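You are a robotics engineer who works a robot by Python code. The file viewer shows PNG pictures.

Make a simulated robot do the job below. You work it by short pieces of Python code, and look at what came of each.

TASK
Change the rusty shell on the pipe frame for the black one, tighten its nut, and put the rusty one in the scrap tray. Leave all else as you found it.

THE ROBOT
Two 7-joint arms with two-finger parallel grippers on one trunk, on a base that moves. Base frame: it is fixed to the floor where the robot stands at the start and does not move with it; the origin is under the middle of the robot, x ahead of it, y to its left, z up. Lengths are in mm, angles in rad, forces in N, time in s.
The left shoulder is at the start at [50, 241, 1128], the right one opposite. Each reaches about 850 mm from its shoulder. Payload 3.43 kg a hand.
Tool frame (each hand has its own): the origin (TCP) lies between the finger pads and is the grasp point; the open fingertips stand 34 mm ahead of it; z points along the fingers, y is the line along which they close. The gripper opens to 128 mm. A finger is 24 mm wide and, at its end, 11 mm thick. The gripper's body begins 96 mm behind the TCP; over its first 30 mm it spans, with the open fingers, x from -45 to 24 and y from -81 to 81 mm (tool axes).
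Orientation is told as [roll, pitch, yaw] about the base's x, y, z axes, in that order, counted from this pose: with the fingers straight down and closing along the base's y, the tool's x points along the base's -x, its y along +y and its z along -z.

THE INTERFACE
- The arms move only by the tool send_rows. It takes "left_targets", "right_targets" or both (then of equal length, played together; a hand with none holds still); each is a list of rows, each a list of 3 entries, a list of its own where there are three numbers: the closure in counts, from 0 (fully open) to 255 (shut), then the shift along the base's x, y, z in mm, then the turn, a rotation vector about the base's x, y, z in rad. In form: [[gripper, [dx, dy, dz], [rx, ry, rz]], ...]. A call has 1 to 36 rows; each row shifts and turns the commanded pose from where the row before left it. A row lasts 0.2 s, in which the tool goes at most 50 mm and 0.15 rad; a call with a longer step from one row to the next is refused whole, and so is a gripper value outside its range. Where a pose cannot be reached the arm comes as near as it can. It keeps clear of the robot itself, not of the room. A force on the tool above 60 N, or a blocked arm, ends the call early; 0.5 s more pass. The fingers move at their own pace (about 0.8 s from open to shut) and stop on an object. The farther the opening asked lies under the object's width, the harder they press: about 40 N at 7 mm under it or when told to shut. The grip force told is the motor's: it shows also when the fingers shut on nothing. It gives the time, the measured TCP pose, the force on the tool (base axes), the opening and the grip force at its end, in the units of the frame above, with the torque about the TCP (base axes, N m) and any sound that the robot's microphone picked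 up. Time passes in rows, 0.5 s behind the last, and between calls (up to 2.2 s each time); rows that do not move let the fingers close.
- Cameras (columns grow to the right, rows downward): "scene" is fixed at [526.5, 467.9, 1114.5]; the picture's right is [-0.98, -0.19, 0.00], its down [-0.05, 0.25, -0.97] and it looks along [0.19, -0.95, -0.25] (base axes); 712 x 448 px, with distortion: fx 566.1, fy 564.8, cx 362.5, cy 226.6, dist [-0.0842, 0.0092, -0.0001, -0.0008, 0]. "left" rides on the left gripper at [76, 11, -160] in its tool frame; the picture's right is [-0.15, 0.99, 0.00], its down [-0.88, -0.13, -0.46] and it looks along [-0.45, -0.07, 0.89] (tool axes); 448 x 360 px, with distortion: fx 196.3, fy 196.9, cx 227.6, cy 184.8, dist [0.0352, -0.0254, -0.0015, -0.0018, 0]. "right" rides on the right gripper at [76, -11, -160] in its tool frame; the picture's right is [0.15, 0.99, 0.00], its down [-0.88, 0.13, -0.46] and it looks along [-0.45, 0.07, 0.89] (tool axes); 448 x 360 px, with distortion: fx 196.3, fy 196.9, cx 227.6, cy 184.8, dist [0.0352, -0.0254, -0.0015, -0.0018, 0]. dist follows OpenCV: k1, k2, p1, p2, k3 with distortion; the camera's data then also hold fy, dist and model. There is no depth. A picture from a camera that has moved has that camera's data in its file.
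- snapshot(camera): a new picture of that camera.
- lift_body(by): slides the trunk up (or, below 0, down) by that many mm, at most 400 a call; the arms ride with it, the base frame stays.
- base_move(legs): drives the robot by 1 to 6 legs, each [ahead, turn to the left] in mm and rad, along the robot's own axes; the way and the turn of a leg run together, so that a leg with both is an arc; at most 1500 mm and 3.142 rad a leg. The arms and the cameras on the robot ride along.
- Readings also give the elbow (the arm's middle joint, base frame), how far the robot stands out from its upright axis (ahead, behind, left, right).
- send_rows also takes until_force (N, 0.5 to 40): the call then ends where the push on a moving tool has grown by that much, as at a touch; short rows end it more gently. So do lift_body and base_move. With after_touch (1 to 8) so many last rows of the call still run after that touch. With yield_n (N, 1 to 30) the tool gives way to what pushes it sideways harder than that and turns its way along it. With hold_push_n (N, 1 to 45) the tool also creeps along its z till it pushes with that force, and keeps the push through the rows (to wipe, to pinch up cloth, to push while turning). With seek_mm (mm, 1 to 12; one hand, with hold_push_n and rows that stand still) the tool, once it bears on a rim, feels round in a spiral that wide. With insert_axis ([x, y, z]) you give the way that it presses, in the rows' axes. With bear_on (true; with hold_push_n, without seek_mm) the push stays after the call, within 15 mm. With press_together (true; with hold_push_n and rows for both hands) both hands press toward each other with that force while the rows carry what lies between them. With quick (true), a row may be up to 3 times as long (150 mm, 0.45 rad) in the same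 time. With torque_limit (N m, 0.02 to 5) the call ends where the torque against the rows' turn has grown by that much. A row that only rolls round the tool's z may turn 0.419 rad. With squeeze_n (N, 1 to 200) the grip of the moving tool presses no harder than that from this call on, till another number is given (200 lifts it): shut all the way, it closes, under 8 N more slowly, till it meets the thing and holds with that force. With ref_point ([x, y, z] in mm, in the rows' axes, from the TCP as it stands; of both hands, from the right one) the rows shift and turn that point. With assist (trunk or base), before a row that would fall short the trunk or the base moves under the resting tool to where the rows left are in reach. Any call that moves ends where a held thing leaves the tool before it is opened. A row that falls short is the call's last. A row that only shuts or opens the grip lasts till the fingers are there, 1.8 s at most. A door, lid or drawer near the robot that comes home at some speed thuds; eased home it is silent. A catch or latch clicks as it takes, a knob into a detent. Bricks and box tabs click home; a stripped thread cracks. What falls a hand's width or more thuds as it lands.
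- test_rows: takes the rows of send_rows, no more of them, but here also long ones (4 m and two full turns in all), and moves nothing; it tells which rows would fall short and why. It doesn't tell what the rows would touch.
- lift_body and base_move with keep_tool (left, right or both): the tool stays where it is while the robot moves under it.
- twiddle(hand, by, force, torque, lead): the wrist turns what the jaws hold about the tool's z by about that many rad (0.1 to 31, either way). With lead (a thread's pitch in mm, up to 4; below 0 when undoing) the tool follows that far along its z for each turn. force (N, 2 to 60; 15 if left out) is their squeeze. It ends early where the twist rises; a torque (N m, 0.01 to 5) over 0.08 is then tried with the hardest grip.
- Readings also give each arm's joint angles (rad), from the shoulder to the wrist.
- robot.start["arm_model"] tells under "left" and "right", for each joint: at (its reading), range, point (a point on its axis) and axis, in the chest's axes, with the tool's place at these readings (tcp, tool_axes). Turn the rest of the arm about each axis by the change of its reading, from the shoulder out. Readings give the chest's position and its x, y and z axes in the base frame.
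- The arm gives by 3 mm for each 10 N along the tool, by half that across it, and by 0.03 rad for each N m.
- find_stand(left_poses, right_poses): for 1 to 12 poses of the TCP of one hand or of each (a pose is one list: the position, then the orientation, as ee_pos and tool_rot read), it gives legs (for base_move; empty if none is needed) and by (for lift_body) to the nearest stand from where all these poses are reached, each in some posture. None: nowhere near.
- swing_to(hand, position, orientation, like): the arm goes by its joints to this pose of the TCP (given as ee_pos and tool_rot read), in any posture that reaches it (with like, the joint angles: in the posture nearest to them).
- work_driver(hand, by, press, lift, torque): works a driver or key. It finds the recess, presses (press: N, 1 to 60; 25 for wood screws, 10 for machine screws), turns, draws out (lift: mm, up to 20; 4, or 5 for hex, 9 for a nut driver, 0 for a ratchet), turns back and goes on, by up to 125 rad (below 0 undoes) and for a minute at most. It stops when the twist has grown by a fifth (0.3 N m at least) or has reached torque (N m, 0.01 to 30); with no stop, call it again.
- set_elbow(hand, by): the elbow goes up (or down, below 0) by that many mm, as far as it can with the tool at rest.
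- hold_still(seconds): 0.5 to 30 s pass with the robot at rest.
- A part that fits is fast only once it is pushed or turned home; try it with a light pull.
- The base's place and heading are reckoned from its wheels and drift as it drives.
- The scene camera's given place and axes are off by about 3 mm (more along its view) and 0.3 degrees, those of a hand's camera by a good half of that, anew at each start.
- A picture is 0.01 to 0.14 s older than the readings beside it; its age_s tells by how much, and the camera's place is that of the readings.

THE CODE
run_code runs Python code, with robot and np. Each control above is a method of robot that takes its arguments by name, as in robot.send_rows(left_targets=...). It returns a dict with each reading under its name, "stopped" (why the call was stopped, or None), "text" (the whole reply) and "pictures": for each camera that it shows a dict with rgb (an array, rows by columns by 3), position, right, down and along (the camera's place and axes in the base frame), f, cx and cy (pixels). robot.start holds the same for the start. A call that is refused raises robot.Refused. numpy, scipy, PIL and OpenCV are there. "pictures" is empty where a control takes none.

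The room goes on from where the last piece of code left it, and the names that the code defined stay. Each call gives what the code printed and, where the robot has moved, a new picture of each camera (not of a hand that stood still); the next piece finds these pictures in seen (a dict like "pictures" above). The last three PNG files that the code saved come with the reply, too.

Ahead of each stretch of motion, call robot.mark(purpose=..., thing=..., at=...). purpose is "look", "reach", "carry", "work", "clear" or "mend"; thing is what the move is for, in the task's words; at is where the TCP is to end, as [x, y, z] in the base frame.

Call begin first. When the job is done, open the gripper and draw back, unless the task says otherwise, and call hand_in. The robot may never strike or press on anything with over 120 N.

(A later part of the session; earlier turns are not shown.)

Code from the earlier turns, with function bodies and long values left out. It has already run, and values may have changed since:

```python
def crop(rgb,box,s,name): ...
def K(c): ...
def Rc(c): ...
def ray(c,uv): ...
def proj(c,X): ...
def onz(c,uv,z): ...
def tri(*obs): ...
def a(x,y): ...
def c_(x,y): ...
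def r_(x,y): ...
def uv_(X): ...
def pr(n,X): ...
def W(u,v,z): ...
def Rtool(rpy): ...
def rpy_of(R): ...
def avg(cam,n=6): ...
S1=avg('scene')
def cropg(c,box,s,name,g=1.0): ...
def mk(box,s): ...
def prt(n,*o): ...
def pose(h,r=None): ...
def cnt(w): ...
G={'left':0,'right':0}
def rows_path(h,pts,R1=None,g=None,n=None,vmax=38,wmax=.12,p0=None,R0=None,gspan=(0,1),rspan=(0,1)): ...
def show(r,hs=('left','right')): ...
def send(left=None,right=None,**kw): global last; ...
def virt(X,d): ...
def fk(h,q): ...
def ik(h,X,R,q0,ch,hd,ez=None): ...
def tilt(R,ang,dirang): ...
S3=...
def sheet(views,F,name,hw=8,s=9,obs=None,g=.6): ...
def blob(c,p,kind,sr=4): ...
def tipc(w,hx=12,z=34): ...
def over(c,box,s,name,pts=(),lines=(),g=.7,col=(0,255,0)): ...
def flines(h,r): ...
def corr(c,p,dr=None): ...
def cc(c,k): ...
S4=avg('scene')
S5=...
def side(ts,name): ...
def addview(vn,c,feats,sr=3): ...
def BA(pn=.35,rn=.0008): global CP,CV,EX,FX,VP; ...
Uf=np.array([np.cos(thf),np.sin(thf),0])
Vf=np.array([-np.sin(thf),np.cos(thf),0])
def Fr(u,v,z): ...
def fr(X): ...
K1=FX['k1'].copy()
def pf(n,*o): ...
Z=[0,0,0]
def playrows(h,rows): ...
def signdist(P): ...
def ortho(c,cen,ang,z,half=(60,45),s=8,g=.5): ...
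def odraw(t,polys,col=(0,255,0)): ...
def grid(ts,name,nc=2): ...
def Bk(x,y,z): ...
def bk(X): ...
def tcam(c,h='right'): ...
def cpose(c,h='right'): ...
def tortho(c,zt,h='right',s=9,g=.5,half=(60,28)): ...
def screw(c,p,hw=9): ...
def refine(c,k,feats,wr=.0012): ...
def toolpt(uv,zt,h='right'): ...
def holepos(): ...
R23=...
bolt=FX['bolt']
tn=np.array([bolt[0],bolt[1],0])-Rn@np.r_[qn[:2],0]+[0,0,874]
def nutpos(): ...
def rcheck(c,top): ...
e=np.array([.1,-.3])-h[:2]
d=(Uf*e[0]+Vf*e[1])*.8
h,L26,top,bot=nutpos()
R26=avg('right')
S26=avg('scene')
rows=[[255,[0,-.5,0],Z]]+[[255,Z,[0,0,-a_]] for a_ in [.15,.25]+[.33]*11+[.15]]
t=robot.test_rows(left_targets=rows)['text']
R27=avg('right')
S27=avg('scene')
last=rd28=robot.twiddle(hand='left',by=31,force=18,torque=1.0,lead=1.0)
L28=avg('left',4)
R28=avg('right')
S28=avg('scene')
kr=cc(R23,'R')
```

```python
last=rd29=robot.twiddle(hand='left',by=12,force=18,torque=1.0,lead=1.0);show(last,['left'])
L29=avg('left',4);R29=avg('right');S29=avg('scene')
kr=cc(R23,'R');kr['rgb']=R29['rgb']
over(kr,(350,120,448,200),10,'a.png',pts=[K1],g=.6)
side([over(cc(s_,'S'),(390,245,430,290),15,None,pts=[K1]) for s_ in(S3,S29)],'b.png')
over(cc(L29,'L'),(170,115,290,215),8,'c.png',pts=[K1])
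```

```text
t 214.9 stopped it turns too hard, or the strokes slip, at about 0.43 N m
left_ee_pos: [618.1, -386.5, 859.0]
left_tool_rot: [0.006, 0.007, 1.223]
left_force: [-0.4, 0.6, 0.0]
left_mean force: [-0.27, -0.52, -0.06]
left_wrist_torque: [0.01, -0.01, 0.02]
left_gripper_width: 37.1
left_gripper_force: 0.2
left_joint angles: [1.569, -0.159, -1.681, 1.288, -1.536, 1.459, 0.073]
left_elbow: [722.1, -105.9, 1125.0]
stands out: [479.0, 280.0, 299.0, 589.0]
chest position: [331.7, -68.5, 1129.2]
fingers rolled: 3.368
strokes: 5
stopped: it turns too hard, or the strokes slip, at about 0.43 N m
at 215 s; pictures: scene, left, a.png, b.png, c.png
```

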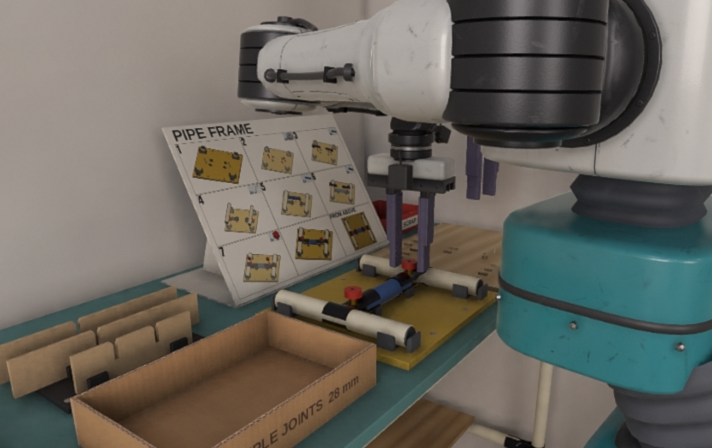

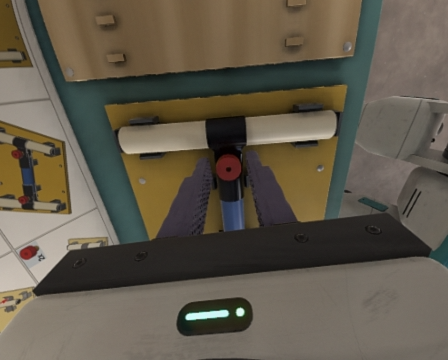

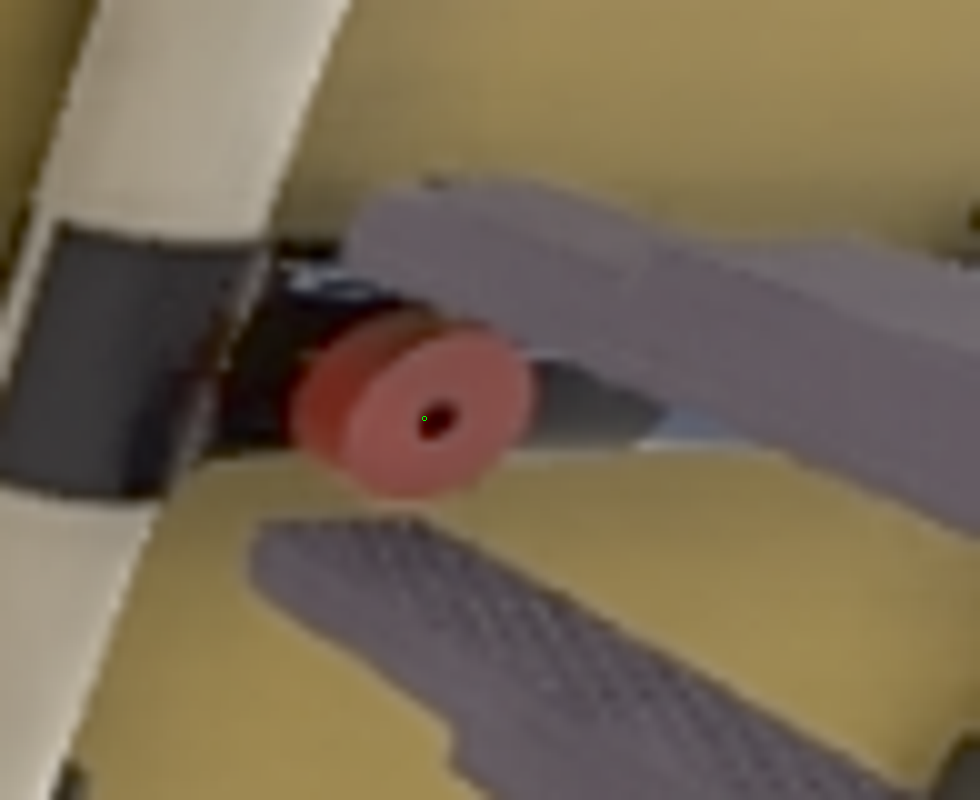

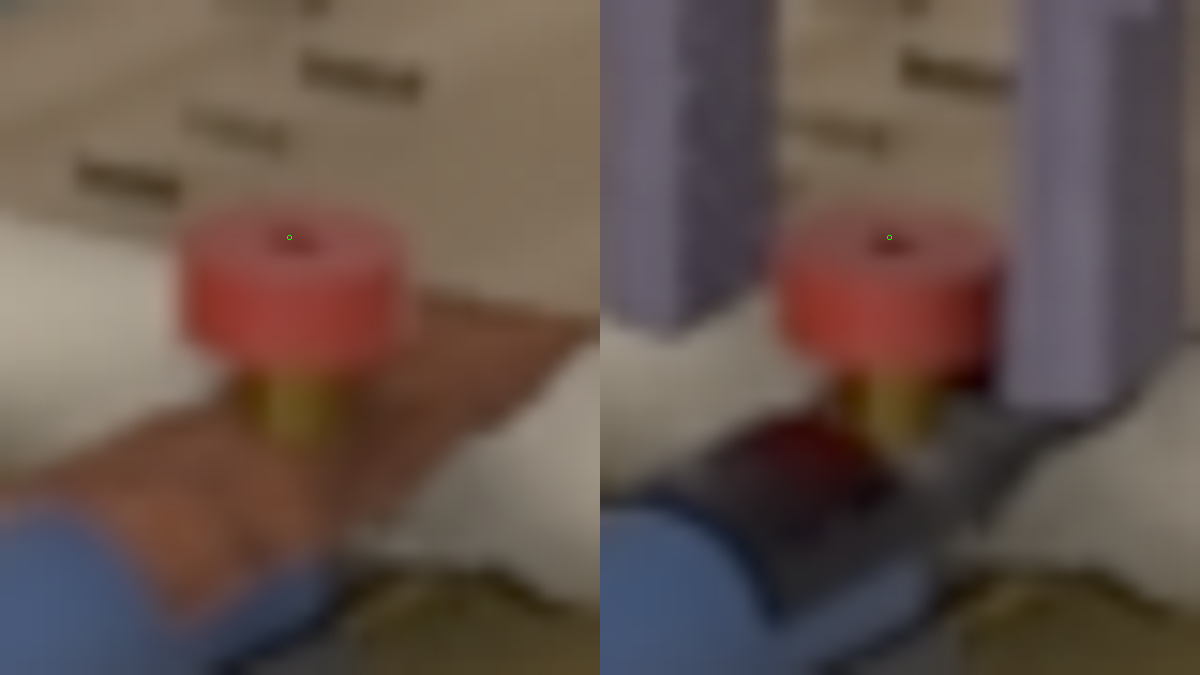

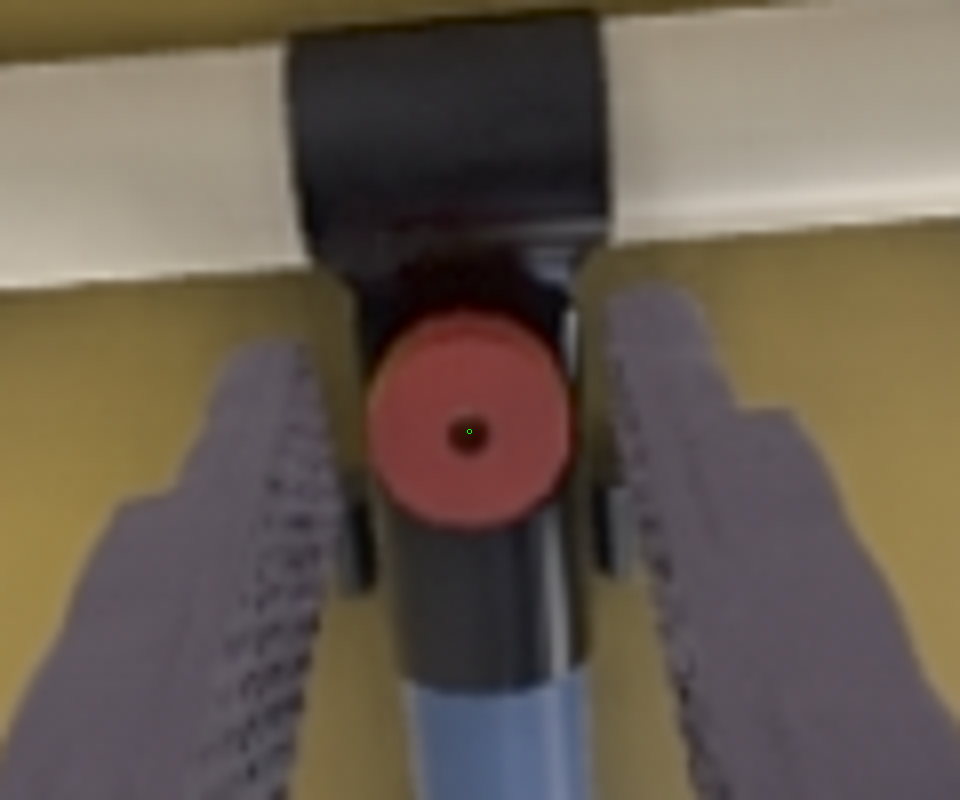

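```python
G['left']=cnt(37);p,R=pose('left');end=W(745,30,1010)
rows=rows_path('left',[p+[0,0,80],p+[0,0,120],end],Rtool([0,0,-0.3]),0,vmax=42,wmax=.145,rspan=(.08,1),gspan=(.25,.9))
t=robot.test_rows(left_targets=rows)['text'];print(len(rows),t)
body2=np.array([[x,y,z] for x in(-45,30) for y in(-85,85) for z in(-96,-160)]+[[105,y,-160] for y in(35,-15)]+[[x,y,34] for x in(-12,12) for y in(-76,76)])
print(min(signdist(body2@R_.T+p_) for p_,R_ in playrows('left',rows)),[fr(p_) for p_,R_ in playrows('left',rows)[:4]])
if t.startswith('every'):
    robot.mark(purpose="clear",thing="nut",at=end.tolist())
    rd30=send(left=rows);L30=avg('left');S30=avg('scene')
    over(cc(L30,'L'),(0,20,280,290),4,'a.png',g=.6)
    side([over(cc(s_,'S'),(260,190,510,380),2.6,None) for s_ in(S1,S30)],'b.png')
    side([over(cc(s_,'S'),(335,250,435,320),6.5,None) for s_ in(S1,S30)],'c.png')
```

```text
16 every row is in reach
103.66484110425398 [array([  1.49,  -0.07, 865.86]), array([  1.5 ,  -0.02, 875.86]), array([  1.55,   0.24, 888.54]), array([  1.69,   1.12, 903.43])]
t 218.5 stopped None
left_ee_pos: [693.1, -271.4, 1009.2]
left_tool_rot: [-0.003, -0.006, -0.299]
left_force: [0.2, 0.2, -0.4]
left_wrist_torque: [0.02, 0.0, -0.01]
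left_gripper_width: 128.1
left_gripper_force: 0.1
left_joint angles: [1.745, 0.269, -1.405, 1.655, -1.388, 1.763, -1.475]
left_elbow: [788.4, 11.2, 1185.4]
left joints allow a turn about the tool's z of: [1.396, -5.236]
stands out: [469.0, 280.0, 362.0, 589.0]
chest position: [331.6, -68.6, 1129.2]
at 219 s; pictures: scene, left, a.png, b.png, c.png
```

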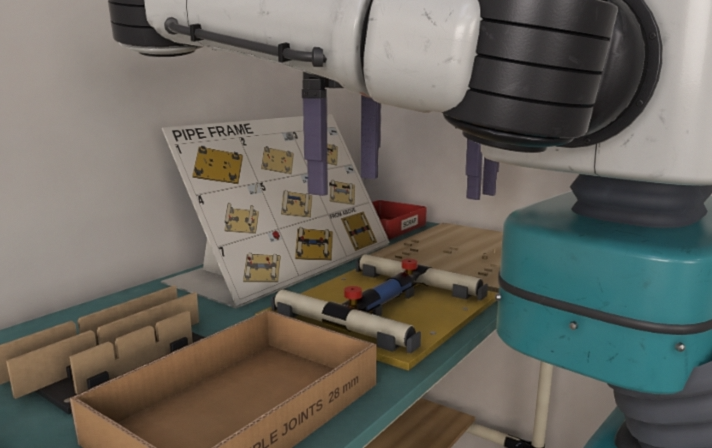

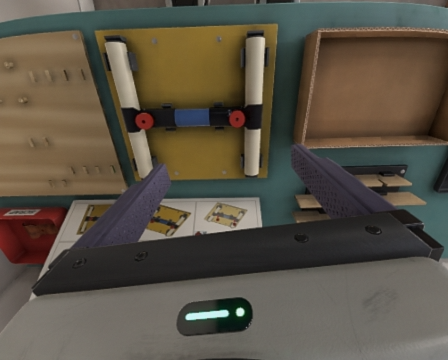

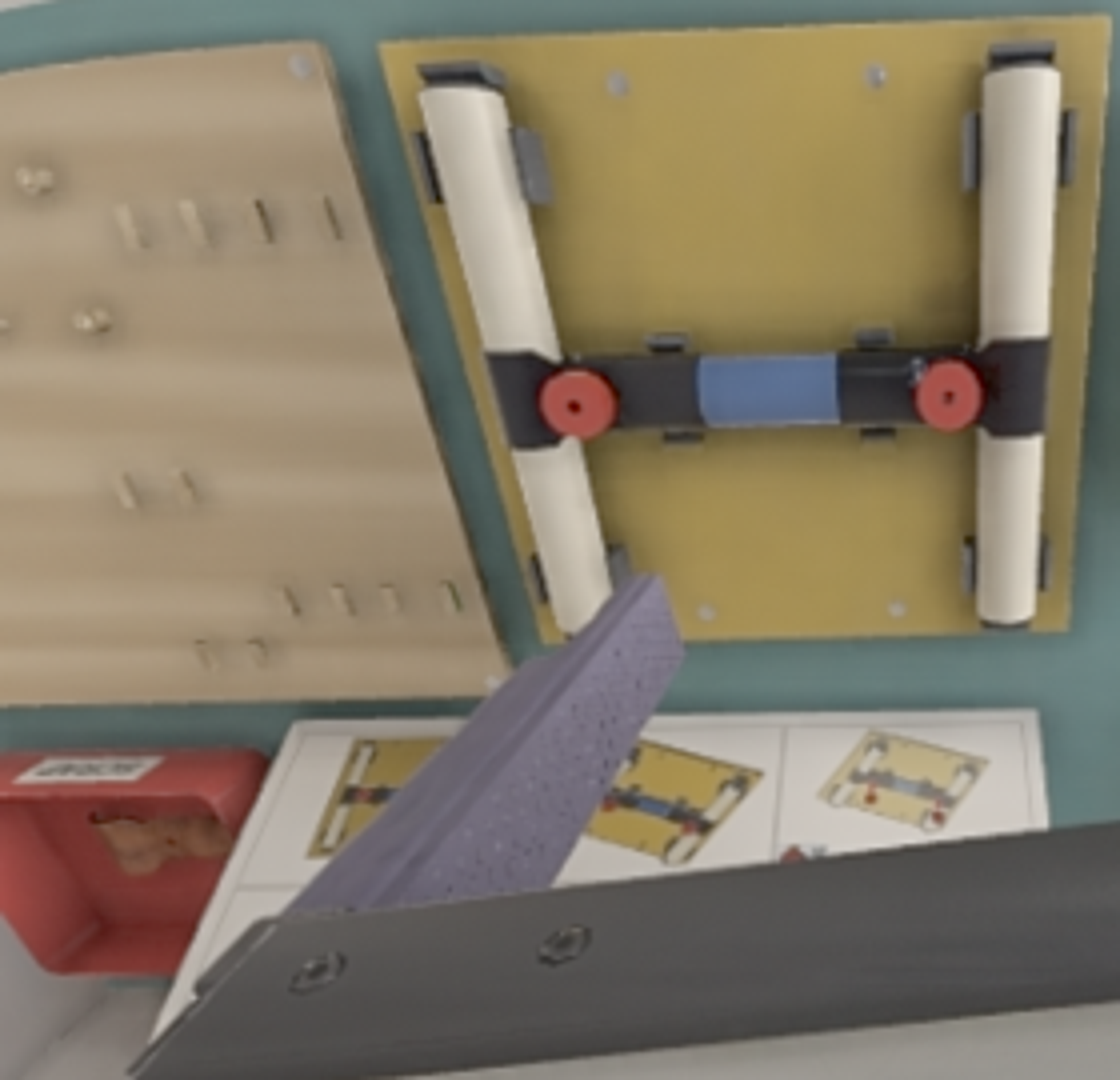

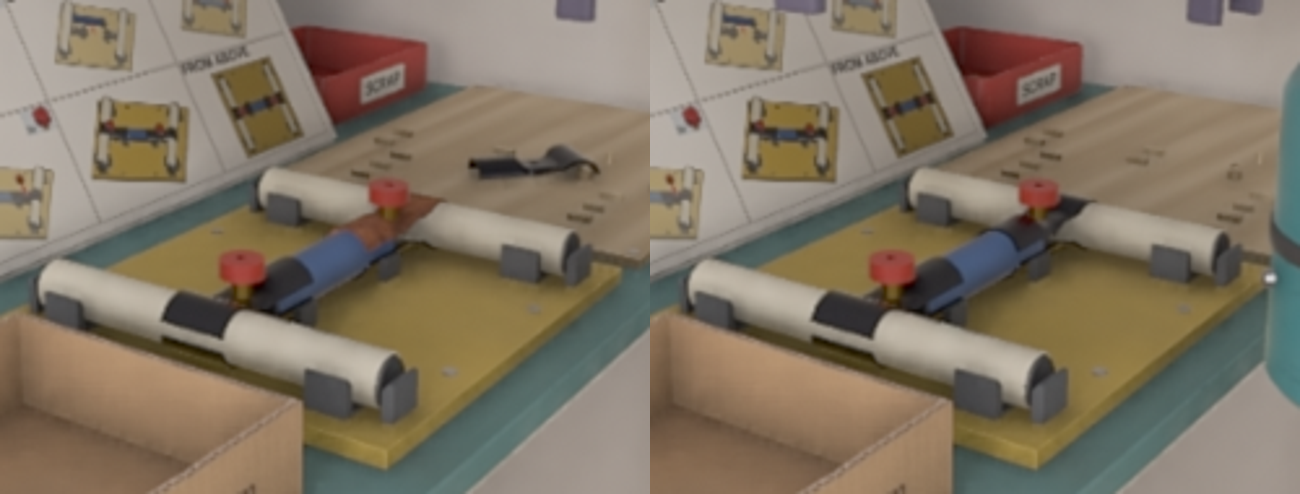

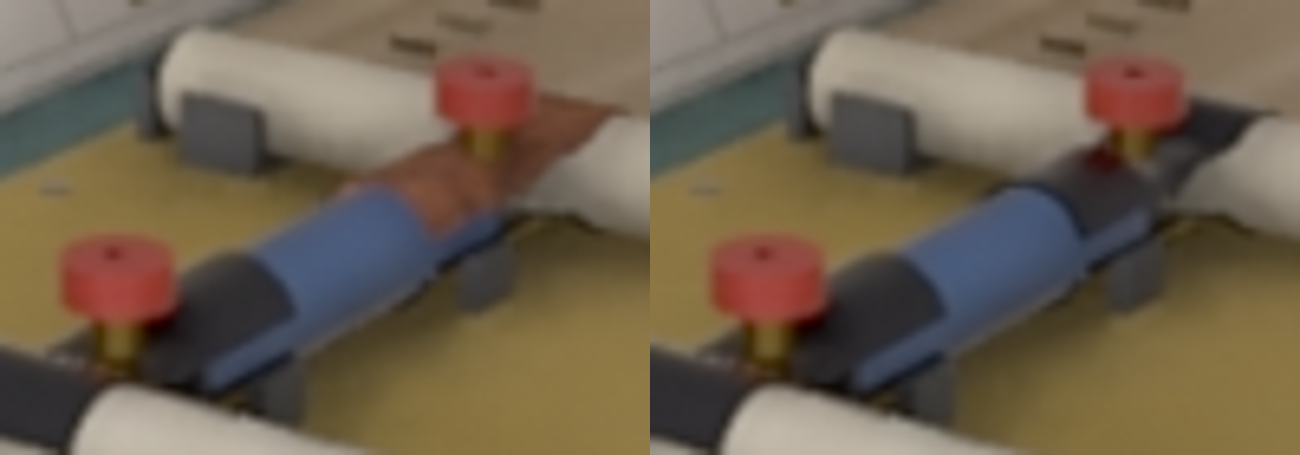

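Request:
hand_in()

```text
Handed in.
```

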